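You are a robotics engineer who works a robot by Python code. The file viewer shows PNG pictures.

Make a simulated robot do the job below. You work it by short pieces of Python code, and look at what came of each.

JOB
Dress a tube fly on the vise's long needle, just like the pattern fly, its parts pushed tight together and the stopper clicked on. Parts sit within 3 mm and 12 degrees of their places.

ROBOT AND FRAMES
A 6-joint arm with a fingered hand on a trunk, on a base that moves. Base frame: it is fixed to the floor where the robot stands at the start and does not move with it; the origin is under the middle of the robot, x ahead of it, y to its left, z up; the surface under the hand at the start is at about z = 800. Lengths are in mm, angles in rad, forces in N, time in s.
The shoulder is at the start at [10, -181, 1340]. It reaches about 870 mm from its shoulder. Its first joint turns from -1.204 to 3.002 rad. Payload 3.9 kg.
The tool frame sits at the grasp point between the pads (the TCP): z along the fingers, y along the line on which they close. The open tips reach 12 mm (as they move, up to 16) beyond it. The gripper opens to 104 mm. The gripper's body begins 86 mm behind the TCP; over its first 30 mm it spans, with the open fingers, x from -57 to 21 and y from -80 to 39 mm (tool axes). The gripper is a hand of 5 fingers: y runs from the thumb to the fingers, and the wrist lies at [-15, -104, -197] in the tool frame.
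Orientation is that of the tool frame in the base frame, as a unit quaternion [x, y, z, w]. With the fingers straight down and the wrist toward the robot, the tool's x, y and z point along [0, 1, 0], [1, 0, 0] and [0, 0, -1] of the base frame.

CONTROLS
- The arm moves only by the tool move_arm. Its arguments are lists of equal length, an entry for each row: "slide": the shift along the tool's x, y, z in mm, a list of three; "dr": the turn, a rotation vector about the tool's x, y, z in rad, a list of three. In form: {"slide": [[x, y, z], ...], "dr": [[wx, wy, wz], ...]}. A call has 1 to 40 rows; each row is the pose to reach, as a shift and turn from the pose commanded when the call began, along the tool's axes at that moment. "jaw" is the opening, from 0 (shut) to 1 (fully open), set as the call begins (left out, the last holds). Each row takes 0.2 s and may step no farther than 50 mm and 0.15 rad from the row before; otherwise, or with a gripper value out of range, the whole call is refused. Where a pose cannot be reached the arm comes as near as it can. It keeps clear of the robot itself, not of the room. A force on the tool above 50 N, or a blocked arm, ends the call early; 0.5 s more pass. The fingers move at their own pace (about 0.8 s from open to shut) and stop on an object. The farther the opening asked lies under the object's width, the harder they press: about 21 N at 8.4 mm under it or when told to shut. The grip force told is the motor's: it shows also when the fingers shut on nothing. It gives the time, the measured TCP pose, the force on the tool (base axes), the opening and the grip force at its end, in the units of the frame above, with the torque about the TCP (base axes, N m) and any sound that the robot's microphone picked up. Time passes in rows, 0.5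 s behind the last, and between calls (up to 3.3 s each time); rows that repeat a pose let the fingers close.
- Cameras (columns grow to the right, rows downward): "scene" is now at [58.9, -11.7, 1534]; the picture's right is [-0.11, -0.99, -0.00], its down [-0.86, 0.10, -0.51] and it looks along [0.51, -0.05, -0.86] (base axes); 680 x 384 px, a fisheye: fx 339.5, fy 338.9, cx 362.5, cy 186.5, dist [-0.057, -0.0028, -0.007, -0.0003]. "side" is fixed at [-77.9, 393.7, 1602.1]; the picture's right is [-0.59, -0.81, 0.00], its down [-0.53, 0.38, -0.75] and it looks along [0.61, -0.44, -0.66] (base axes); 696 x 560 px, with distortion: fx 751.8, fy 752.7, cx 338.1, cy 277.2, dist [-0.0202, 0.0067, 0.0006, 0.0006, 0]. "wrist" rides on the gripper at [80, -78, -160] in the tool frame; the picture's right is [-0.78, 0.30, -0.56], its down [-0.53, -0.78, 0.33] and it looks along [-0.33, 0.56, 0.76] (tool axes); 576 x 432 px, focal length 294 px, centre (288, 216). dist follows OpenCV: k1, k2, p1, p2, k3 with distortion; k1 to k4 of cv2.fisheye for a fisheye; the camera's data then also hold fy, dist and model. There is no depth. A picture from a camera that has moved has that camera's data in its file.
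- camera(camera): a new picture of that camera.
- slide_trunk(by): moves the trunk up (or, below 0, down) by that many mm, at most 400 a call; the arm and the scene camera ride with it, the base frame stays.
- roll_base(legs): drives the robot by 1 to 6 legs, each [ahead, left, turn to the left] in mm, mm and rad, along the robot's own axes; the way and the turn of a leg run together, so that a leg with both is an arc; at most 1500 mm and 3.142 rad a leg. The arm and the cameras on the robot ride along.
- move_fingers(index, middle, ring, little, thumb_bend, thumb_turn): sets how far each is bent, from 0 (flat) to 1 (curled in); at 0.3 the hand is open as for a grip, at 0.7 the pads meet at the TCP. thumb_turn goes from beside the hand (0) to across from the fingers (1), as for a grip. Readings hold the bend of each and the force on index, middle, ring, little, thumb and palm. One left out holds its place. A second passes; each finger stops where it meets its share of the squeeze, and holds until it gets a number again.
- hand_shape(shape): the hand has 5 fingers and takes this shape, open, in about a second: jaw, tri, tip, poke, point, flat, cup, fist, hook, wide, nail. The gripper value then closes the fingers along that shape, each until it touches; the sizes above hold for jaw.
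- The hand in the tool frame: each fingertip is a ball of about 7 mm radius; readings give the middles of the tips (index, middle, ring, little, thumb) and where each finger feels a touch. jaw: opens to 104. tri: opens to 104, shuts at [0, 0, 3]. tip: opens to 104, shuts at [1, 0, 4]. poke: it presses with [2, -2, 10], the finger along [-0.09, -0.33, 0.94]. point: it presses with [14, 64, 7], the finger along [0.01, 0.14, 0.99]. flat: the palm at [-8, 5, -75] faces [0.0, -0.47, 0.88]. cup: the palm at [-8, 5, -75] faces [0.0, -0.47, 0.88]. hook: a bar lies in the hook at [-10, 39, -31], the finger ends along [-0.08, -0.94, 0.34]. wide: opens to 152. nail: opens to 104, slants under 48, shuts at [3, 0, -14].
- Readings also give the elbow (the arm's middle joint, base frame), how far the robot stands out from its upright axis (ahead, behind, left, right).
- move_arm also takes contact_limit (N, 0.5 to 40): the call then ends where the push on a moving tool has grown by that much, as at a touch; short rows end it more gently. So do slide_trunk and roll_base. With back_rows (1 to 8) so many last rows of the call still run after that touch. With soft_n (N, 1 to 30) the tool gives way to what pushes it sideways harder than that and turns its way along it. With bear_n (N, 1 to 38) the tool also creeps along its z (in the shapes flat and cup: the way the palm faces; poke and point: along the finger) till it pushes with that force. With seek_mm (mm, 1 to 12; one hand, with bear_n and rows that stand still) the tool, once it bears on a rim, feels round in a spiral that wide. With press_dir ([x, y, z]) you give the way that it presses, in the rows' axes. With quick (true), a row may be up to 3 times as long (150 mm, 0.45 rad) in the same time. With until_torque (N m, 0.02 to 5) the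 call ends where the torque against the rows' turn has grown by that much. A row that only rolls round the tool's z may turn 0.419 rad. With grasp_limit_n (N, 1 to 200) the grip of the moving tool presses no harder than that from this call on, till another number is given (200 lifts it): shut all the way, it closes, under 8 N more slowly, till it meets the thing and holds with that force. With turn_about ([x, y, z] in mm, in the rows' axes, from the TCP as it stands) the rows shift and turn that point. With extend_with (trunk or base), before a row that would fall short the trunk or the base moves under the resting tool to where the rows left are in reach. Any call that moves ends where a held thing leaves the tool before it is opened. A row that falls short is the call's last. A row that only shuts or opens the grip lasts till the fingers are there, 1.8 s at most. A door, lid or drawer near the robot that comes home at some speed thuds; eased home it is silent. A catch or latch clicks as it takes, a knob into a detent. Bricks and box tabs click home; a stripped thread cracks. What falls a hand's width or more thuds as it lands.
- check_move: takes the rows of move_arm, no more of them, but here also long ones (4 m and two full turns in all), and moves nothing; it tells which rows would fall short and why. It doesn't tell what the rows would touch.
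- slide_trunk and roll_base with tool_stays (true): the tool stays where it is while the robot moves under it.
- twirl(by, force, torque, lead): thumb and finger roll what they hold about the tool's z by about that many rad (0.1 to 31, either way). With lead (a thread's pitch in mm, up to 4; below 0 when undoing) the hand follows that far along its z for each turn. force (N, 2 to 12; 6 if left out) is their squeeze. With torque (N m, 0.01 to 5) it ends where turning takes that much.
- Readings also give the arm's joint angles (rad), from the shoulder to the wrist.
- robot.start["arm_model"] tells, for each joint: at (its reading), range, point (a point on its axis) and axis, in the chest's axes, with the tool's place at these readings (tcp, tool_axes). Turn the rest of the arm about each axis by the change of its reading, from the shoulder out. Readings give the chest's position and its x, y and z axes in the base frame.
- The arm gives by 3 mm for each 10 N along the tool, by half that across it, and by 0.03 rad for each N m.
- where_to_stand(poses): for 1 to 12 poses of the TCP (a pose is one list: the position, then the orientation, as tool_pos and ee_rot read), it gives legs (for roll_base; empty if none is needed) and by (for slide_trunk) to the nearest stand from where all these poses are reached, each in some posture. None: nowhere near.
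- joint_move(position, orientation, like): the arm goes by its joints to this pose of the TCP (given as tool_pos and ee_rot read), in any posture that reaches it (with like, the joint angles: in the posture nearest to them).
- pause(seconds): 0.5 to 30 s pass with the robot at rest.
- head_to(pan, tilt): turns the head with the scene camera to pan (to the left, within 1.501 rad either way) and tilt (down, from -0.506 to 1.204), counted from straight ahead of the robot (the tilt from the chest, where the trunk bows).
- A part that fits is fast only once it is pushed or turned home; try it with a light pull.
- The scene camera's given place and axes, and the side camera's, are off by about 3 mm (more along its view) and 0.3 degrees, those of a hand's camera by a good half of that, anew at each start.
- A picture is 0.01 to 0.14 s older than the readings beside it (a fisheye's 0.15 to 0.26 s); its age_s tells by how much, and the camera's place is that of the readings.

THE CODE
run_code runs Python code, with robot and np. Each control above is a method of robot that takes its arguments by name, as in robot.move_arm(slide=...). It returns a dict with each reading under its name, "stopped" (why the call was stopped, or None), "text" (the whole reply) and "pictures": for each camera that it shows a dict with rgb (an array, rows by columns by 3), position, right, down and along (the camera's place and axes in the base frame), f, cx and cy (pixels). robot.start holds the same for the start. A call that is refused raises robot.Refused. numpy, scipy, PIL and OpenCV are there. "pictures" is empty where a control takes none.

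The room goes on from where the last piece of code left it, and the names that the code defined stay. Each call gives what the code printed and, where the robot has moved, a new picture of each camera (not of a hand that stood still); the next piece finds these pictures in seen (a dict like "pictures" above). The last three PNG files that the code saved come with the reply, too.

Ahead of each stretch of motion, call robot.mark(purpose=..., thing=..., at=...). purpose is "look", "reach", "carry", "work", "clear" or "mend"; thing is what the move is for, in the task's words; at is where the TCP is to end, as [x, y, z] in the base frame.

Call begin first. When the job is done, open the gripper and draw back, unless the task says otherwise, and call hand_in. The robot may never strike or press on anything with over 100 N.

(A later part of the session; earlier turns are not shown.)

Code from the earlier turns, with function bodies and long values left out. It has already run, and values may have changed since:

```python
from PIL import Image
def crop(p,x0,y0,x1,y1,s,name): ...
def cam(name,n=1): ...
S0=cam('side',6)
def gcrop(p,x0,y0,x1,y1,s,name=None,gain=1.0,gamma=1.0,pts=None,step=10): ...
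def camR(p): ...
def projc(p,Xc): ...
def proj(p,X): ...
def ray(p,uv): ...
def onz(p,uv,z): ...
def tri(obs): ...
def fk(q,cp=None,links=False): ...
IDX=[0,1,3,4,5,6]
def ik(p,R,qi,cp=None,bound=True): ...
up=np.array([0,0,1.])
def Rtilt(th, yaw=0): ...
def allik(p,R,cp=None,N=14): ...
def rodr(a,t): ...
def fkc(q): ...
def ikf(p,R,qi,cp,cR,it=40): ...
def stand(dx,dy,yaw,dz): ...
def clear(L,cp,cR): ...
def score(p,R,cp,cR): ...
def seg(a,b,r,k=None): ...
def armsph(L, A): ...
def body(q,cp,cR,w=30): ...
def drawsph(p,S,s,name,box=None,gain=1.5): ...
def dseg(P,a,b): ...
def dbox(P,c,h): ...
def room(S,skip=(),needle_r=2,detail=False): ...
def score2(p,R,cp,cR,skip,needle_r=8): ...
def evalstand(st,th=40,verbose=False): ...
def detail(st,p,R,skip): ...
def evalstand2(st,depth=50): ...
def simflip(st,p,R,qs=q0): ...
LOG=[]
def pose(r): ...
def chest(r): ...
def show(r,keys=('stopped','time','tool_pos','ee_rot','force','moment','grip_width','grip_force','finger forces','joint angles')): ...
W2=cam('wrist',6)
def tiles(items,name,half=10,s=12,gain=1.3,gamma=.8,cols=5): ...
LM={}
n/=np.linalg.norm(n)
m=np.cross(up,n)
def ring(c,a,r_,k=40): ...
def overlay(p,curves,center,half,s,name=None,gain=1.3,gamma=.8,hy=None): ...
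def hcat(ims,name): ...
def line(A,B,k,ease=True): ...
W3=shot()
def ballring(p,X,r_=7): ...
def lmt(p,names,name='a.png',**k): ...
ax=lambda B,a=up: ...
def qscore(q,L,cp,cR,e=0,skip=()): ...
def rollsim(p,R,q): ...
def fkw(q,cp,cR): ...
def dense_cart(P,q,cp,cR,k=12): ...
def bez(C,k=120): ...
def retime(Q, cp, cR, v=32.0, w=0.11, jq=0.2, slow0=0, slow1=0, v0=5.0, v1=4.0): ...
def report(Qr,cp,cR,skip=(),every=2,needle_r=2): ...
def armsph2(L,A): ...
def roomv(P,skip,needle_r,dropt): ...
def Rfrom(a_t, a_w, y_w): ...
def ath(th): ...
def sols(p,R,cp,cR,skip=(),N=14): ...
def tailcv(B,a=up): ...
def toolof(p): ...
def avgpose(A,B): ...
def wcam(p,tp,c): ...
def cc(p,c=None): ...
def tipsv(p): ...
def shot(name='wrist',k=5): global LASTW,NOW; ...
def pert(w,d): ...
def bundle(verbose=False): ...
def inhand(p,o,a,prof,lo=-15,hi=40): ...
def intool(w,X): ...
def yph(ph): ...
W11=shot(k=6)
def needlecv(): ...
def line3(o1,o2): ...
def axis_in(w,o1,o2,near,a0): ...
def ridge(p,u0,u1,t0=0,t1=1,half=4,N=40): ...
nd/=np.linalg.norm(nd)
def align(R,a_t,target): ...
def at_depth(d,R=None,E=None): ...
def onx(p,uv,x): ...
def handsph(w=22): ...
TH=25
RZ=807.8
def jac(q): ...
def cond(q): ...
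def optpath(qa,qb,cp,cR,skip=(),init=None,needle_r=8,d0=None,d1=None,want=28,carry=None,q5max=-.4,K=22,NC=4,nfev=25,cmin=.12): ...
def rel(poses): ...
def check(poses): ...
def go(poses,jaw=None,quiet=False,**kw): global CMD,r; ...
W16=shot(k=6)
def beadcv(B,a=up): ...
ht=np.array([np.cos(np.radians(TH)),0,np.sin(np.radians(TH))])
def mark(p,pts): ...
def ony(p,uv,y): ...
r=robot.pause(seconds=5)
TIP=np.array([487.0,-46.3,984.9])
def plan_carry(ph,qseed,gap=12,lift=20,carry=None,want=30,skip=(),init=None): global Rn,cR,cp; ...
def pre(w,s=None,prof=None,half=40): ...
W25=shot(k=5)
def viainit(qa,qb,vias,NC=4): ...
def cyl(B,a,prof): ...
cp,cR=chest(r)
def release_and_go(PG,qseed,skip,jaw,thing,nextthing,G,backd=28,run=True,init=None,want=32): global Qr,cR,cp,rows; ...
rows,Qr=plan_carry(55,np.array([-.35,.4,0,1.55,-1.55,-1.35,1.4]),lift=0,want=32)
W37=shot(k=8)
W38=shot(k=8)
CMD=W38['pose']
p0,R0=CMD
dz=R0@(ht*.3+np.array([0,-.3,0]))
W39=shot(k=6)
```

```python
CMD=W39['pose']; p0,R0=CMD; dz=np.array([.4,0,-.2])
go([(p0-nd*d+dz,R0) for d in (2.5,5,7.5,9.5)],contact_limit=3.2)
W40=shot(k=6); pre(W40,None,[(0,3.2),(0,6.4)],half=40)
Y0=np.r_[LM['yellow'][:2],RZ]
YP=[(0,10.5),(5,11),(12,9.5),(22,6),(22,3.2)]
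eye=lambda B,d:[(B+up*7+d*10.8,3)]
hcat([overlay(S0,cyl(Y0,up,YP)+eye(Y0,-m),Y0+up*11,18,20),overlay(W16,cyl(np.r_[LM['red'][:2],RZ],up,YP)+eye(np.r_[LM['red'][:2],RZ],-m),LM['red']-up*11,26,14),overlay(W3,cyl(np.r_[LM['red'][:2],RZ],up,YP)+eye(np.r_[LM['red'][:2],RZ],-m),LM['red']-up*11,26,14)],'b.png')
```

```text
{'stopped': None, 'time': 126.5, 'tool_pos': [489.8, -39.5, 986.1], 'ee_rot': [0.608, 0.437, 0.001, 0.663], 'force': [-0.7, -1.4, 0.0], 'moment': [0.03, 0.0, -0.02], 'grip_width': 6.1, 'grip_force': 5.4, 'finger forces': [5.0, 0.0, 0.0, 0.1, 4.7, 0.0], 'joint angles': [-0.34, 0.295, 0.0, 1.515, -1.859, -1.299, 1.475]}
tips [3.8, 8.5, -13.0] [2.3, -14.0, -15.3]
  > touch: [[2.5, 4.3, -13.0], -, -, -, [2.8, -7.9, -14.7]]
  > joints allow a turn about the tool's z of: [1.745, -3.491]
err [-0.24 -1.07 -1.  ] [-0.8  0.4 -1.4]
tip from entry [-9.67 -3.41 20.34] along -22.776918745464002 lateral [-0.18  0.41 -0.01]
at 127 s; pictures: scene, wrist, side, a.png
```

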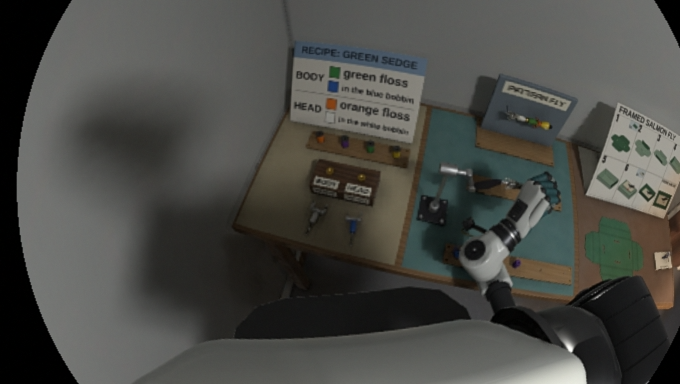

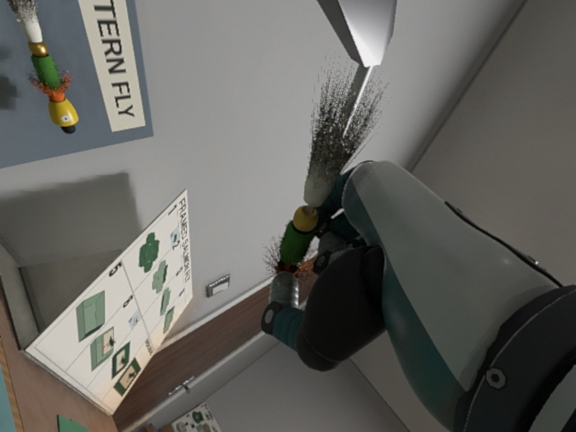

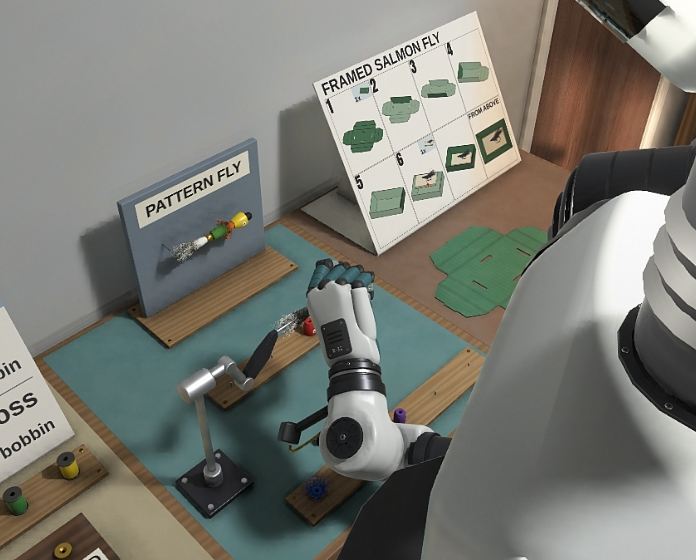

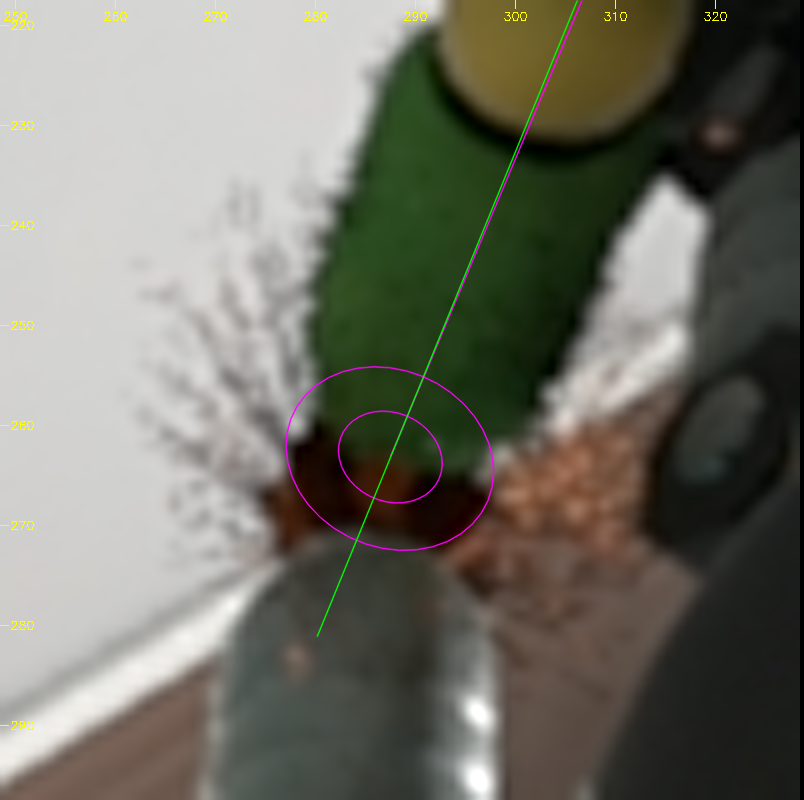

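```python
R0_=np.r_[LM['red'][:2],RZ]
hcat([overlay(S0,cyl(Y0,up,YP)+eye(Y0,-m),Y0+up*11,16,18),overlay(W11,cyl(R0_,up,YP)+eye(R0_,-m),R0_+up*11,26,11),overlay(W3,cyl(R0_,up,YP)+eye(R0_,-m),R0_+up*11,26,11)],'y1.png')
pe,e=tri([(cc(W2),(187.8,105.2)),(cc(S0),(243.8,223.0))]); d=pe-LM['pbead']; print('pattern eye',d@n,d@m,d[2],e)
ye=onz(cc(S0),(365.9,459.8),RZ+7); print('yellow eye',(ye-Y0)@m,(ye-Y0)@n)
hcat([gcrop(W37,15,25,85,110,8,gain=1.4),gcrop(W25,55,75,115,140,10,gain=1.4)],'y2.png')
```

```text
pattern eye 58.85298821844675 -9.05736966772429 -1.2993892059647578 [array([ 0.  , -0.12]), array([0.02, 0.07])]
yellow eye -10.820181579127642 0.5959233539599308
at 127 s; pictures: y1.png, y2.png
```

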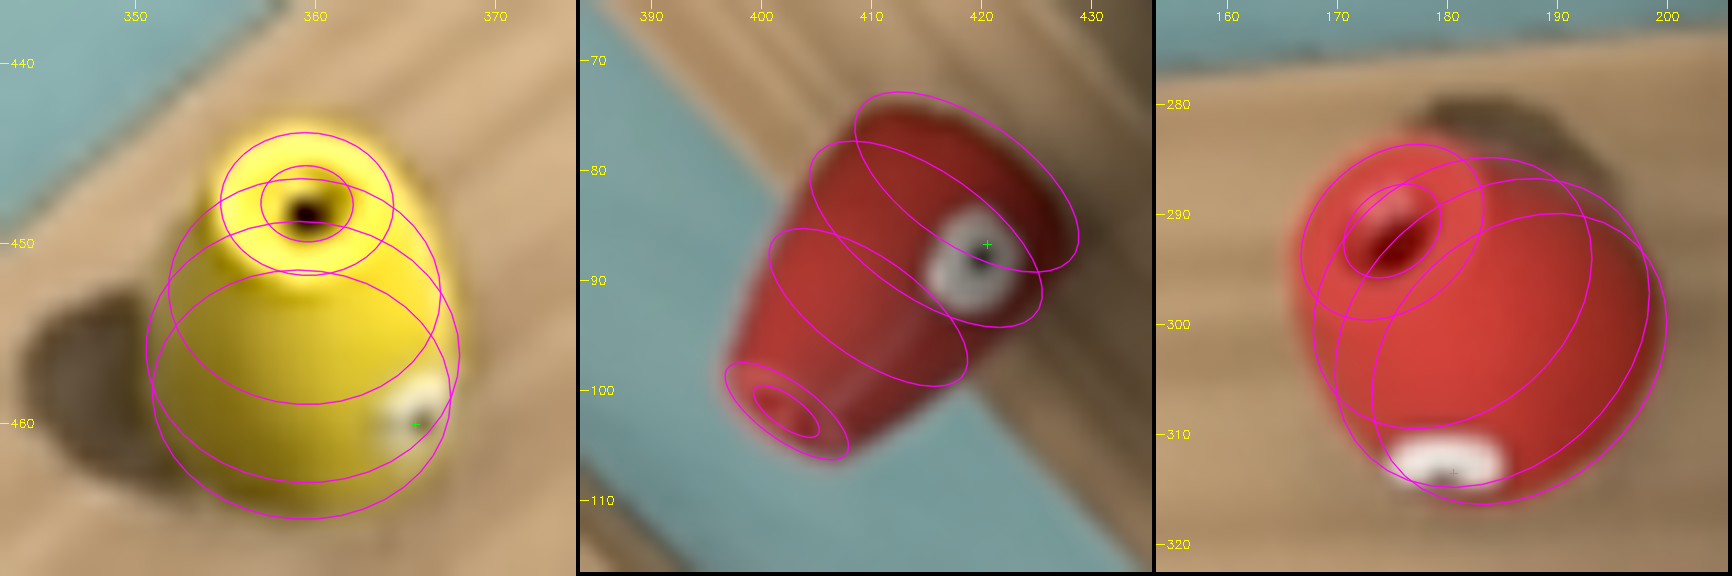

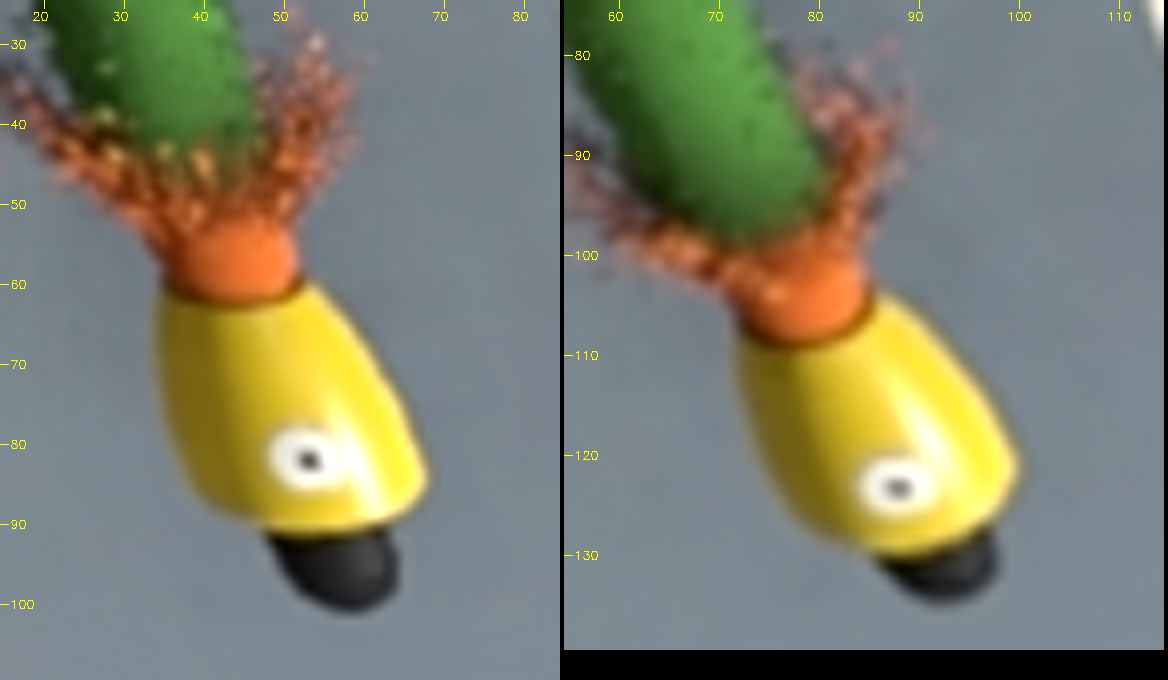

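```python
PSI=-50; Ry=Rtilt(TH,PSI); BALL=np.array([3.,-.9,-14.]); Gy=Y0+up*9.2-Ry@BALL; CMD=W40['pose']
HS=handsph(34)
back=release_and_go((Gy+up*30,Ry),np.array([-.68,.15,0,2.0,-.57,-.87,1.76]),('yellow',),.33,'','',Gy)
q=ikf(Gy,Ry,Qr[-1],cp,cR)[0]; H,Ar=body(q,cp,cR,34); print(q[IDX],room(H,('yellow','table'),detail=True),room(Ar))
```

```text
len 241 straight 218 clear [18 25 29 32 33 34 34 34 34 33 32 32 32 33 35 39 44 51 58 58 53 49 45 41 35 27] torso 215 cond 0.31
0 [488. -41. 988.] [-0.35  0.3   1.52 -1.85 -1.3   1.48] torso 273 arm table 47.1 hand needle 0.6
3 [481. -46. 994.] [-0.38  0.31  1.55 -1.83 -1.31  1.47] torso 275 arm table 52.7 hand needle 5.3
6 [ 458.  -57. 1007.] [-0.48  0.33  1.72 -1.72 -1.31  1.48] torso 275 arm table 83.4 hand needle 28.9
9 [429. -45. 983.] [-0.56  0.23  1.88 -1.55 -1.24  1.56] torso 243 arm table 117.3 hand needle 38.3
12 [412. -25. 940.] [-0.61  0.15  1.94 -1.38 -1.12  1.68] torso 224 arm table 134.5 hand needle 36.6
15 [396.  -0. 895.] [-0.65  0.1   1.97 -1.15 -1.    1.75] torso 218 arm table 146.6 hand needle 54.7
18 [376.  30. 858.] [-0.67  0.07  2.02 -0.85 -0.92  1.73] torso 216 arm table 145.2 hand parts 49.4
21 [369.  42. 836.] [-0.68  0.12  2.02 -0.61 -0.88  1.76] torso 235 arm table 132.7 hand parts 30.2
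22 [369.  41. 833.] [-0.68  0.14  2.02 -0.58 -0.87  1.77] torso 240 arm table 130.3 hand parts 27.0
23
max steps 17.8 0.113
every row is in reach
[-0.66  0.13  1.9  -0.63 -0.79  1.83] {'vise': 120.5, 'needle': 130.7, 'board': 309.2, 'instr': 346.9, 'parts': 17.4} 101.7
at 127 s; pictures: scene, wrist, side
```

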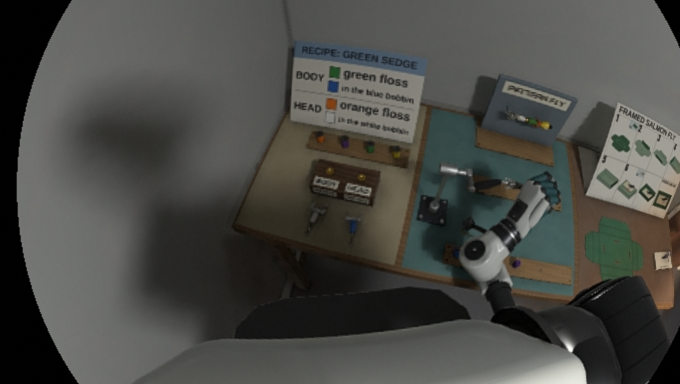

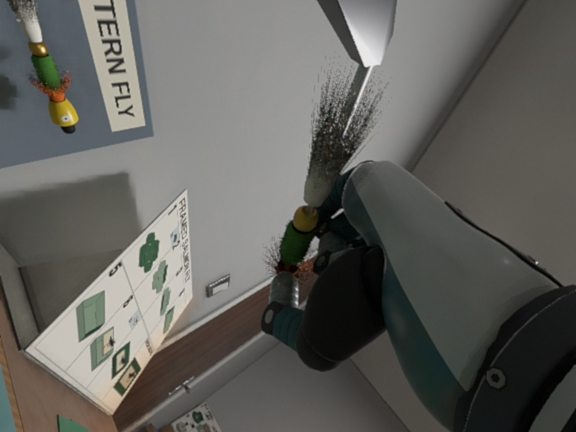

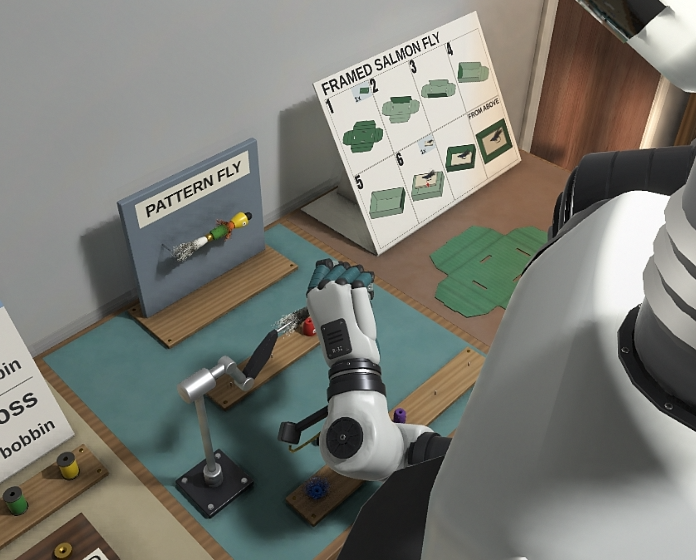

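```python
robot.mark(purpose="clear",thing="orange hackle on the needle",at=(CMD[0]+back*28).tolist())
go([CMD],jaw=0.33,quiet=True); print(r['grip_width'],r['force'])
robot.mark(purpose="reach",thing="yellow head",at=Gy.tolist())
go(rows)
W41=shot(k=6); S41=shot('side',4)
hcat([overlay(W41,cyl(Y0,up,YP)+eye(Y0,-m)+[(ballring(W41,X),1) for X in tipsv(W41)],Y0+up*22,50,8,gain=1.4),overlay(S41,[(TIP-nd*d,3) for d in range(0,110,10)],TIP-nd*50,50,9,hy=40)],'a.png')
```

```text
35.4 [0.1, -0.7, 0.6]
{'stopped': None, 'time': 133.0, 'tool_pos': [370.0, 41.2, 833.4], 'ee_rot': [0.887, 0.407, 0.198, -0.09], 'force': [0.2, -0.5, -0.7], 'moment': [0.0, 0.01, 0.0], 'grip_width': 35.4, 'grip_force': 0.0, 'finger forces': [0.0, 0.0, 0.1, 0.0, 0.1, 0.0], 'joint angles': [-0.682, 0.127, 0.0, 2.023, -0.592, -0.867, 1.768]}
tips [1.6, 24.8, -14.4] [2.6, -24.5, -15.8]
  > joints allow a turn about the tool's z of: [1.571, -1.047]
err [ 0.73 -0.26  0.36] [ 0.7  -2.6   0.25]
at 133 s; pictures: scene, wrist, side, a.png
```

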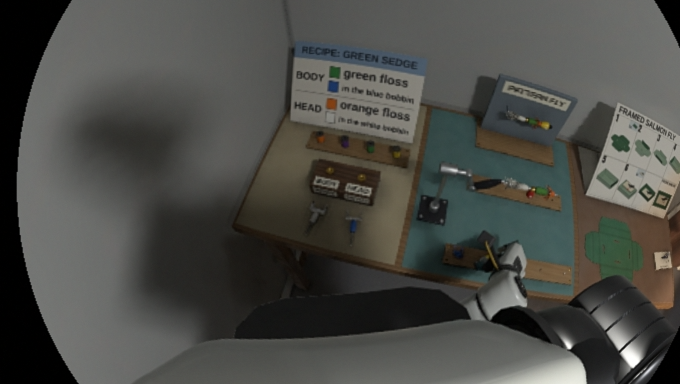

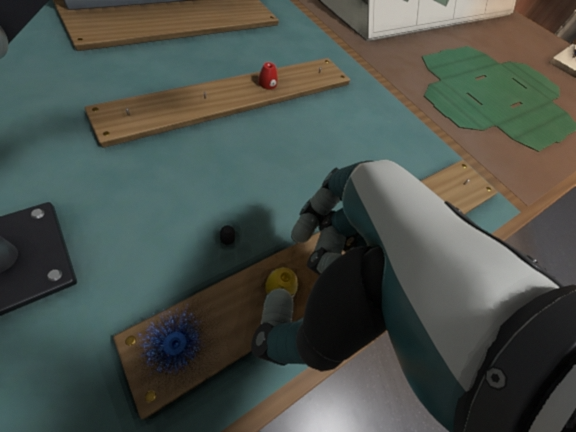

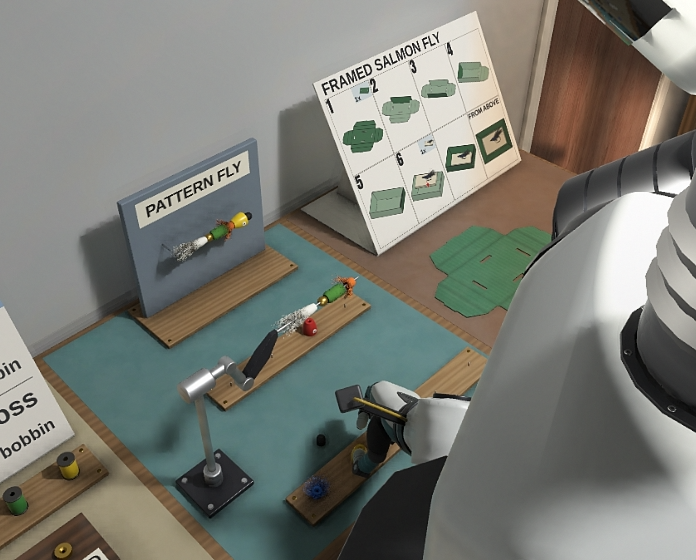

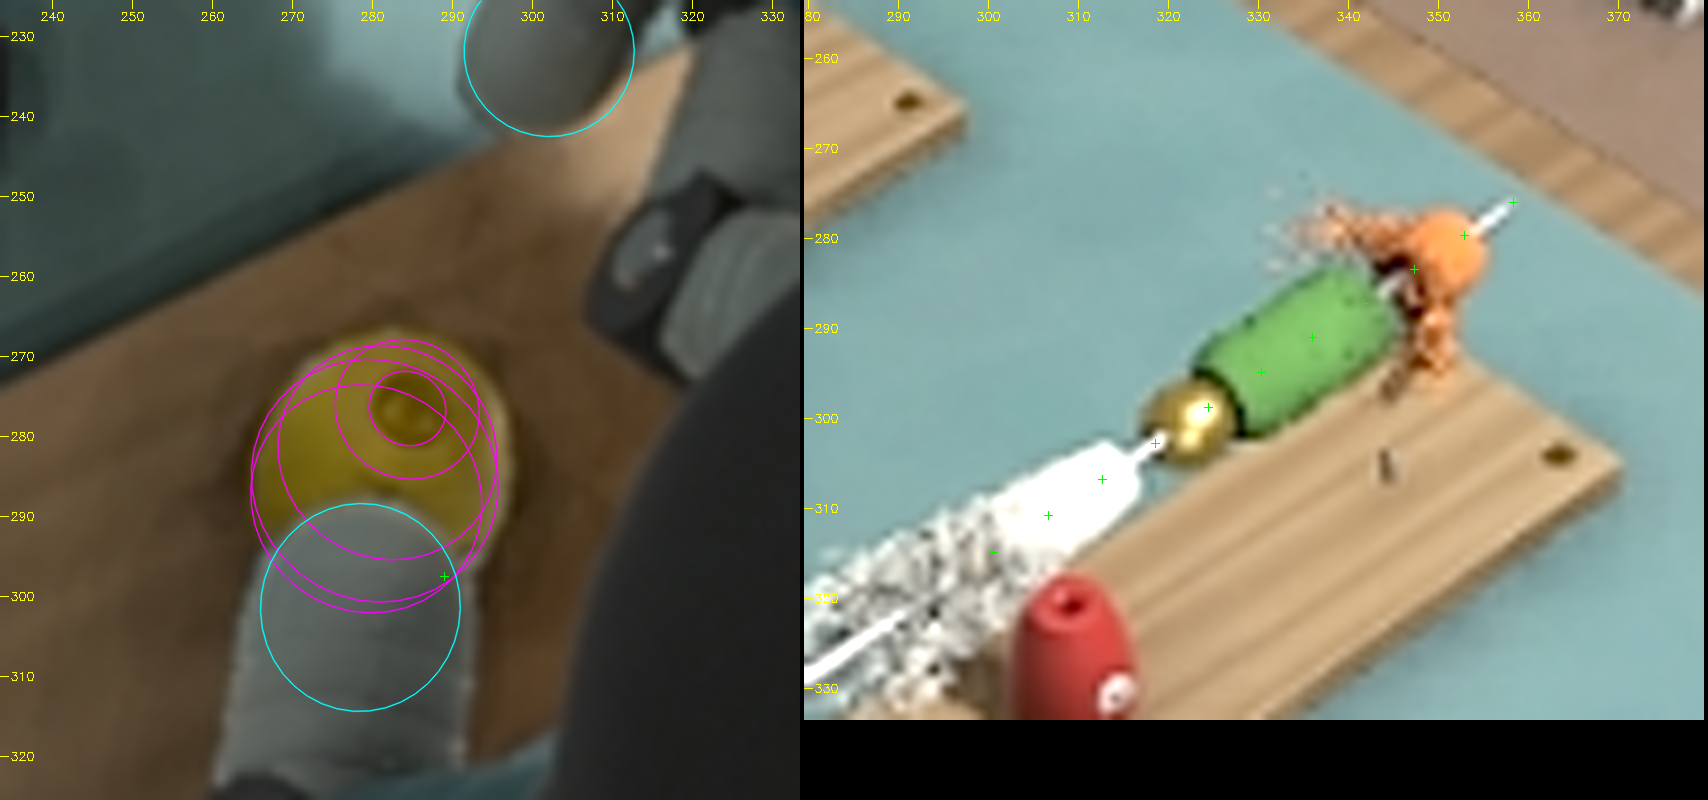

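```python
w=shot('wrist'); s=shot('side')
print(w['pose'][0], r['fingertips'], r['opening'] if 'opening' in r else r.keys())
cv=cyl(Y0,up,YP)+eye(Y0,-m)
hcat([overlay(w,cv,Y0+up*10,60,6),overlay(s,cv,Y0+up*10,45,8)],'a.png')
Image.fromarray(w['rgb']).resize((1152,864)).save('b.png')
Image.fromarray(s['rgb']).resize((1392,1120)).save('c.png')
print(TH,ht,ath(TH),BALL)
```

```text
[370.27  41.39 833.07] [[1.6, 24.8, -14.4], [-8.4, -4.3, -47.7], [-25.5, -7.0, -55.9], [-35.9, -8.1, -62.0], [2.6, -24.5, -15.8]] dict_keys(['stopped', 'text', 'time', 'tool_pos', 'ee_rot', 'force', 'moment', 'grip_width', 'grip_force', 'shape', 'bend', 'finger forces', 'fingertips', 'joint angles', 'elbow', "joints allow a turn about the tool's z of", 'trunk travel left (down, up)', 'robot x, y, heading', 'stands out', 'chest position', 'chest axes', 'head pan, tilt', 'pictures'])
25 [0.91 0.   0.42] [ 0.42  0.   -0.91] [  3.   -0.9 -14. ]
at 133 s; pictures: a.png, b.png, c.png
```

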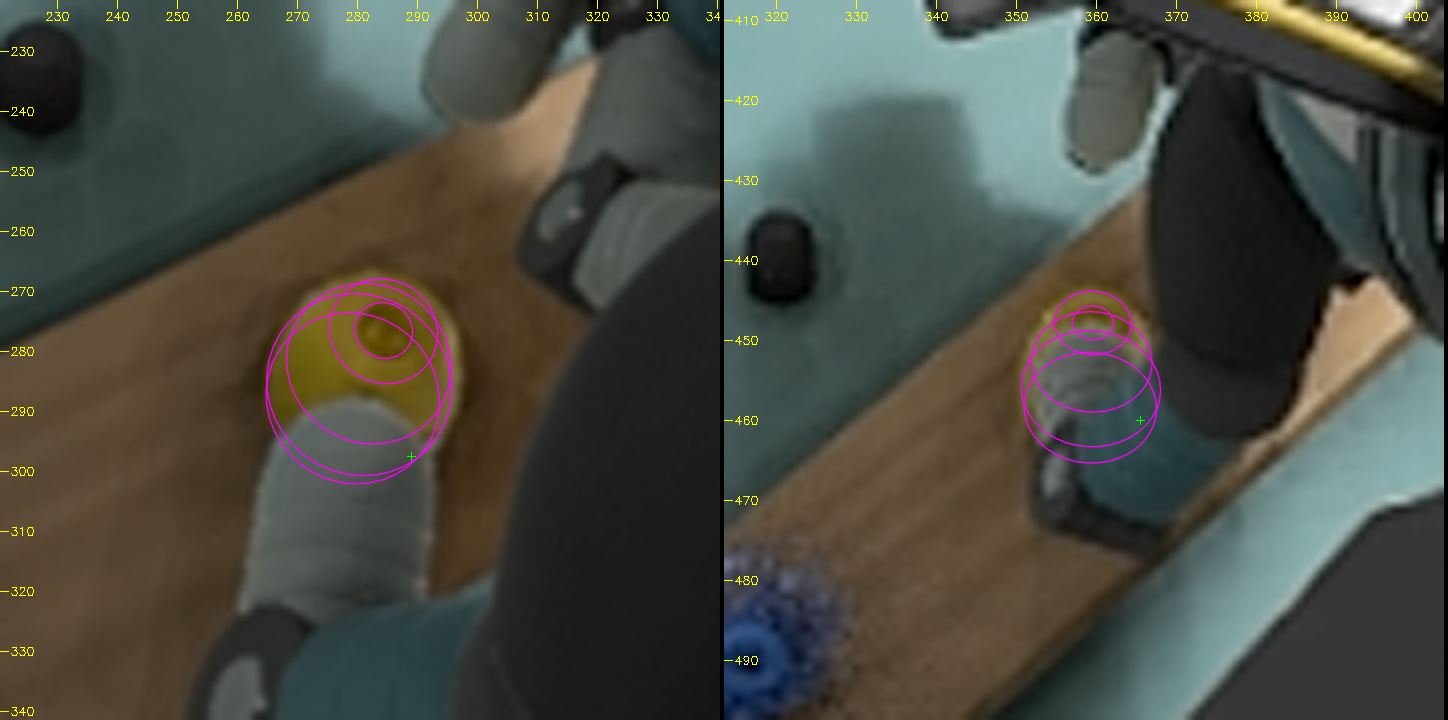

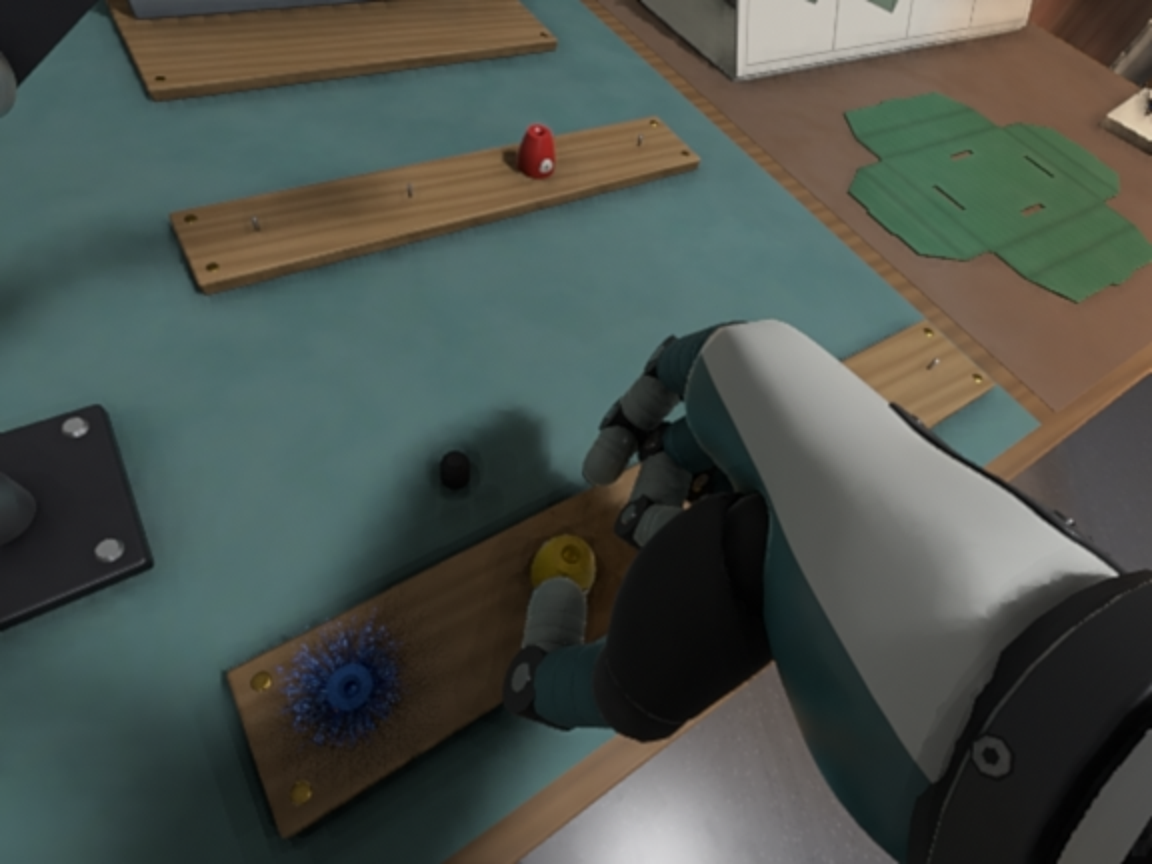

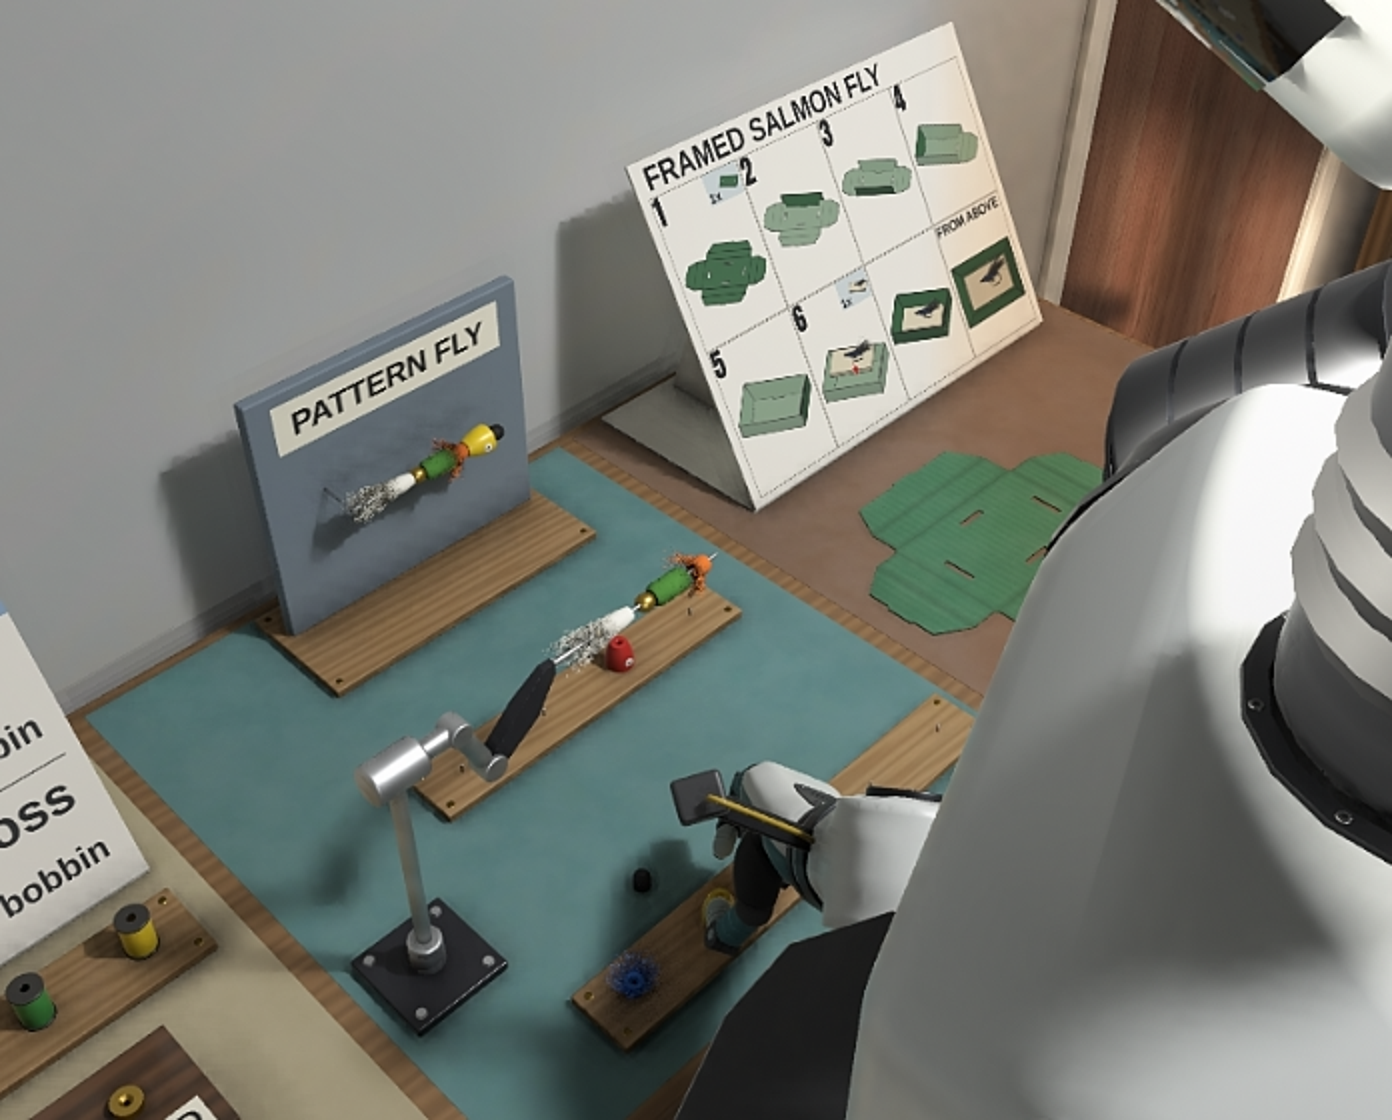

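```python
CMD=w['pose']
robot.mark(purpose='reach',thing='yellow head',at=[float(x) for x in Gy])
go(line(CMD,(Gy,Ry),7),contact_limit=2.5)
w=shot('wrist'); s=shot('side'); W42=w; S42=s
print(w['pose'][0], r['fingertips'])
tv=tipsv(w); print(tv,(tv[0]+tv[1])/2-Y0)
cv=cyl(Y0,up,YP)+eye(Y0,-m)+[(ballring(w,t),1) for t in tv]
hcat([overlay(w,cv,Y0+up*10,50,7),overlay(s,cyl(Y0,up,YP),Y0+up*10,40,8)],'a.png')
```

```text
{'stopped': None, 'time': 134.8, 'tool_pos': [369.2, 39.7, 802.8], 'ee_rot': [0.887, 0.407, 0.198, -0.09], 'force': [-0.5, -1.2, -0.1], 'moment': [-0.01, 0.01, 0.0], 'grip_width': 35.4, 'grip_force': 0.0, 'finger forces': [0.0, 0.0, 0.0, 0.1, 0.1, 0.1], 'joint angles': [-0.658, 0.12, 0.0, 1.904, -0.644, -0.787, 1.836]}
tips [1.6, 24.8, -14.4] [2.6, -24.5, -15.8]
  > joints allow a turn about the tool's z of: [1.571, -0.698]
err [-0.07 -1.76 -0.24] [ 0.7  -2.6   0.25]
[369.44  40.35 802.77] [[1.6, 24.8, -14.4], [-8.4, -4.3, -47.7], [-25.5, -7.0, -55.9], [-35.9, -8.1, -62.0], [2.6, -24.5, -15.8]]
[array([385.13,  20.63, 816.55]), array([348.02,  53.09, 818.12])] [ 0.07 -2.76  9.53]
at 135 s; pictures: scene, wrist, side, a.png
```

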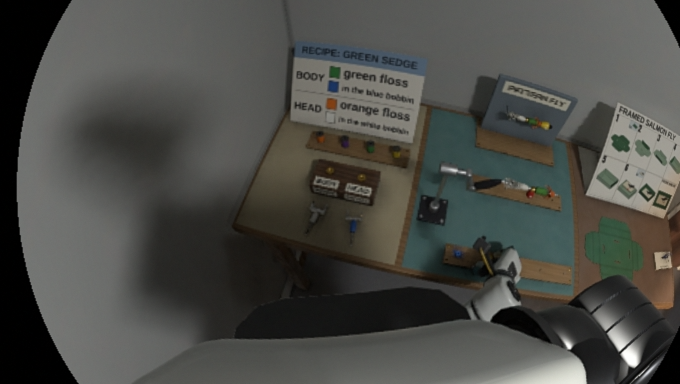

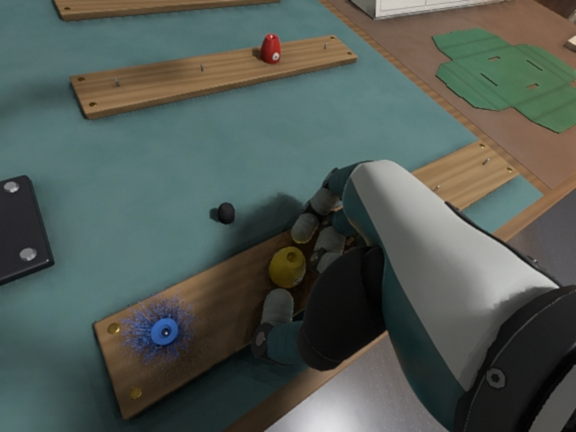

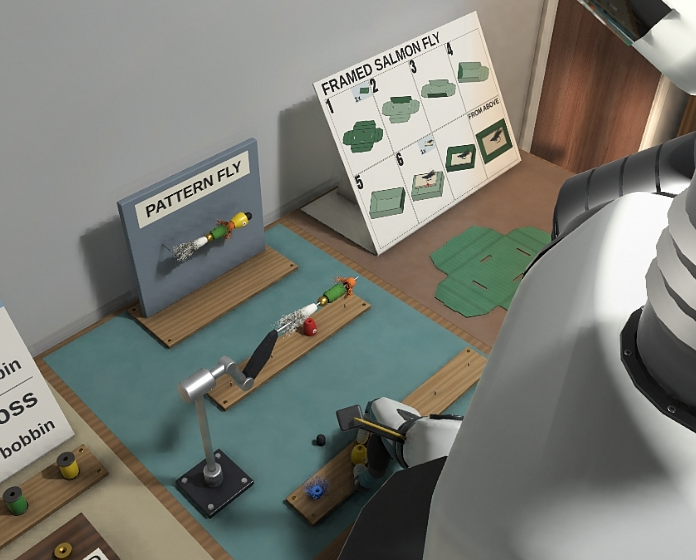

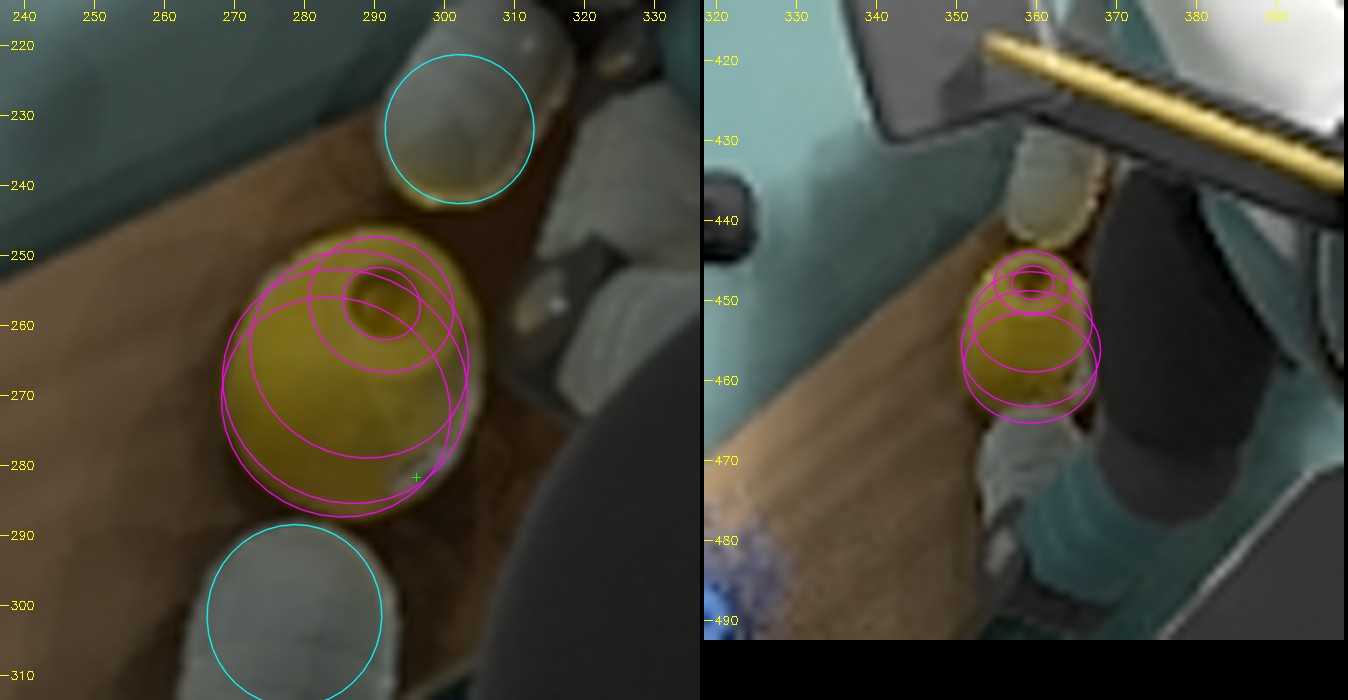

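```python
seen_=set()
for q in LOG:
    if q.get('shape')=='nail':
        k=round(q['grip_width'],1)
        if k in seen_: continue
        seen_.add(k); print(k,q['fingertips'][0],q['fingertips'][4],q['grip_force'],q['finger forces'])
for p,uv in ((W42,(290.7,257.0)),(S42,(359.3,447.5))):
    print(onz(cc(p),uv,RZ+22))
print(tri([(cc(W42),(290.7,257.0)),(cc(S42),(359.3,447.5)),(cc(W41),(284.5,276.7))]))
print(intool(W42,Y0+up*9.2), intool(W42,Y0+up*22))
```

```text
22.2 [3.4, 19.0, -14.3] [1.8, -20.2, -14.9] 0.1 [0.0, 0.0, 0.0, 0.0, 0.0, 0.0]
22.8 [3.4, 19.0, -14.3] [1.8, -20.2, -14.9] 0.0 [0.0, 0.1, 0.0, 0.0, 2.5, 0.1]
7.2 [3.8, 8.4, -13.0] [2.8, -14.5, -16.4] 5.4 [3.8, 0.1, 0.0, 0.0, 5.6, 0.0]
5.5 [3.6, 9.0, -13.6] [2.5, -12.8, -15.2] 5.3 [5.0, 0.1, 0.0, 0.0, 5.0, 0.1]
5.6 [3.5, 8.1, -12.9] [3.0, -12.2, -15.9] 4.8 [4.8, 0.0, 0.1, 0.0, 4.6, 0.0]
4.8 [3.5, 8.1, -12.9] [3.0, -12.2, -15.9] 3.8 [3.6, 0.1, 0.0, 0.1, 4.0, 0.1]
4.9 [3.5, 8.1, -12.9] [3.0, -12.2, -15.9] 4.0 [4.4, 0.0, 0.0, 0.0, 4.9, 0.0]
5.2 [3.5, 8.1, -12.9] [1.4, -12.8, -15.9] 3.8 [4.5, 0.0, 0.0, 0.0, 5.1, 0.1]
23.4 [3.1, 19.2, -13.5] [1.9, -19.7, -14.6] 0.2 [0.1, 0.0, 0.0, 0.0, 0.0, 0.1]
23.7 [3.1, 19.2, -13.5] [3.3, -19.2, -15.2] 0.1 [0.8, 0.0, 0.0, 0.1, 1.4, 0.0]
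13.5 [3.1, 12.2, -14.3] [2.9, -12.9, -15.3] 0.2 [1.4, 0.0, 0.0, 0.0, 0.7, 0.1]
7.9 [4.2, 8.7, -13.9] [3.1, -14.6, -15.6] 3.5 [4.6, 0.1, 0.0, 0.1, 2.4, 0.0]
5.0 [4.9, 7.5, -13.0] [3.2, -13.9, -14.5] 2.8 [2.4, 0.0, 0.0, 0.1, 2.5, 0.0]
3.9 [4.9, 7.5, -13.0] [3.3, -14.1, -14.1] 3.3 [3.5, 0.1, 0.0, 0.0, 3.6, 0.0]
26.7 [1.6, 19.6, -13.9] [1.8, -20.8, -15.0] 0.1 [0.0, 0.0, 0.0, 0.0, 0.0, 0.0]
10.2 [4.5, 11.6, -13.8] [3.0, -14.2, -15.0] 5.1 [4.8, 0.0, 0.1, 0.0, 5.8, 0.0]
10.1 [4.5, 11.6, -13.8] [3.0, -14.2, -15.0] 5.1 [4.9, 0.1, 0.0, 0.0, 4.8, 0.0]
10.0 [3.7, 12.1, -13.0] [2.4, -13.8, -15.3] 5.4 [4.5, 0.0, 0.0, 0.0, 5.6, 0.0]
27.5 [2.3, 22.2, -12.5] [2.0, -21.6, -14.7] 0.0 [0.0, 0.0, 0.0, 0.1, 0.1, 0.1]
28.0 [2.3, 22.2, -12.5] [2.0, -21.6, -14.7] 0.1 [0.6, 0.0, 0.2, 0.0, 0.0, 0.0]
6.0 [3.8, 8.5, -13.0] [3.2, -13.2, -14.6] 4.7 [5.5, 0.0, 0.1, 0.0, 5.5, 0.0]
6.1 [3.8, 8.5, -13.0] [2.3, -14.0, -15.3] 5.4 [5.0, 0.0, 0.0, 0.1, 4.7, 0.0]
35.4 [1.6, 24.8, -14.4] [2.6, -24.5, -15.8] 0.1 [0.0, 0.0, 0.0, 0.1, 0.0, 0.0]
[366.4   39.82 829.8 ]
[367.02  39.59 829.8 ]
(array([365.74,  40.45, 831.86]), [array([ 0.14, -0.16]), array([0.1 , 0.01]), array([-0.29,  0.08])])
[  3.81  -1.71 -13.93] [  9.25  -1.68 -25.52]
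at 135 s; pictures: none, as the robot has not moved
```

```python
CMD=w['pose']
G=(Gy+Ry@ht*.5-up*.2,Ry)
robot.mark(purpose='reach',thing='yellow head',at=[float(x) for x in G[0]])
go([G]*8,jaw=0,grasp_limit_n=5)
w=shot('wrist'); s=shot('side'); W43=w; S43=s
print(w['pose'][0], r['fingertips'])
tv=tipsv(w); print(tv,(tv[0]+tv[1])/2-Y0)
cv=cyl(Y0,up,YP)+eye(Y0,-m)+[(ballring(w,t),1) for t in tv]
hcat([overlay(w,cv,Y0+up*10,40,9),overlay(s,cyl(Y0,up,YP),Y0+up*10,30,11)],'a.png')
```

```text
{'stopped': None, 'time': 136.9, 'tool_pos': [369.5, 41.9, 802.0], 'ee_rot': [0.888, 0.407, 0.193, -0.09], 'force': [-0.1, 0.4, 1.3], 'moment': [-0.01, 0.0, -0.02], 'grip_width': 16.8, 'grip_force': 5.5, 'finger forces': [5.9, 0.1, 0.0, 0.1, 5.5, 0.0], 'joint angles': [-0.654, 0.113, 0.0, 1.909, -0.634, -0.799, 1.817]}
tips [3.5, 15.7, -12.6] [2.9, -17.2, -15.5]
  > mean force: [0.5, -0.45, 0.42]
  > touch: [[1.1, 9.2, -9.8], -, -, -, [0.9, -11.3, -10.8]]
  > joints allow a turn about the tool's z of: [1.571, -0.698]
err [-0.09  0.06 -0.84] [-3.55  6.67  0.34]
[369.69  42.32 802.56] [[3.5, 15.7, -12.6], [-8.1, -3.1, -56.3], [-24.4, -5.6, -62.4], [-36.0, -8.0, -68.5], [2.9, -17.2, -15.5]]
[array([380.23,  30.46, 815.44]), array([354.18,  50.63, 817.89])] [0.7  0.92 8.86]
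at 137 s; pictures: scene, wrist, side, a.png
```

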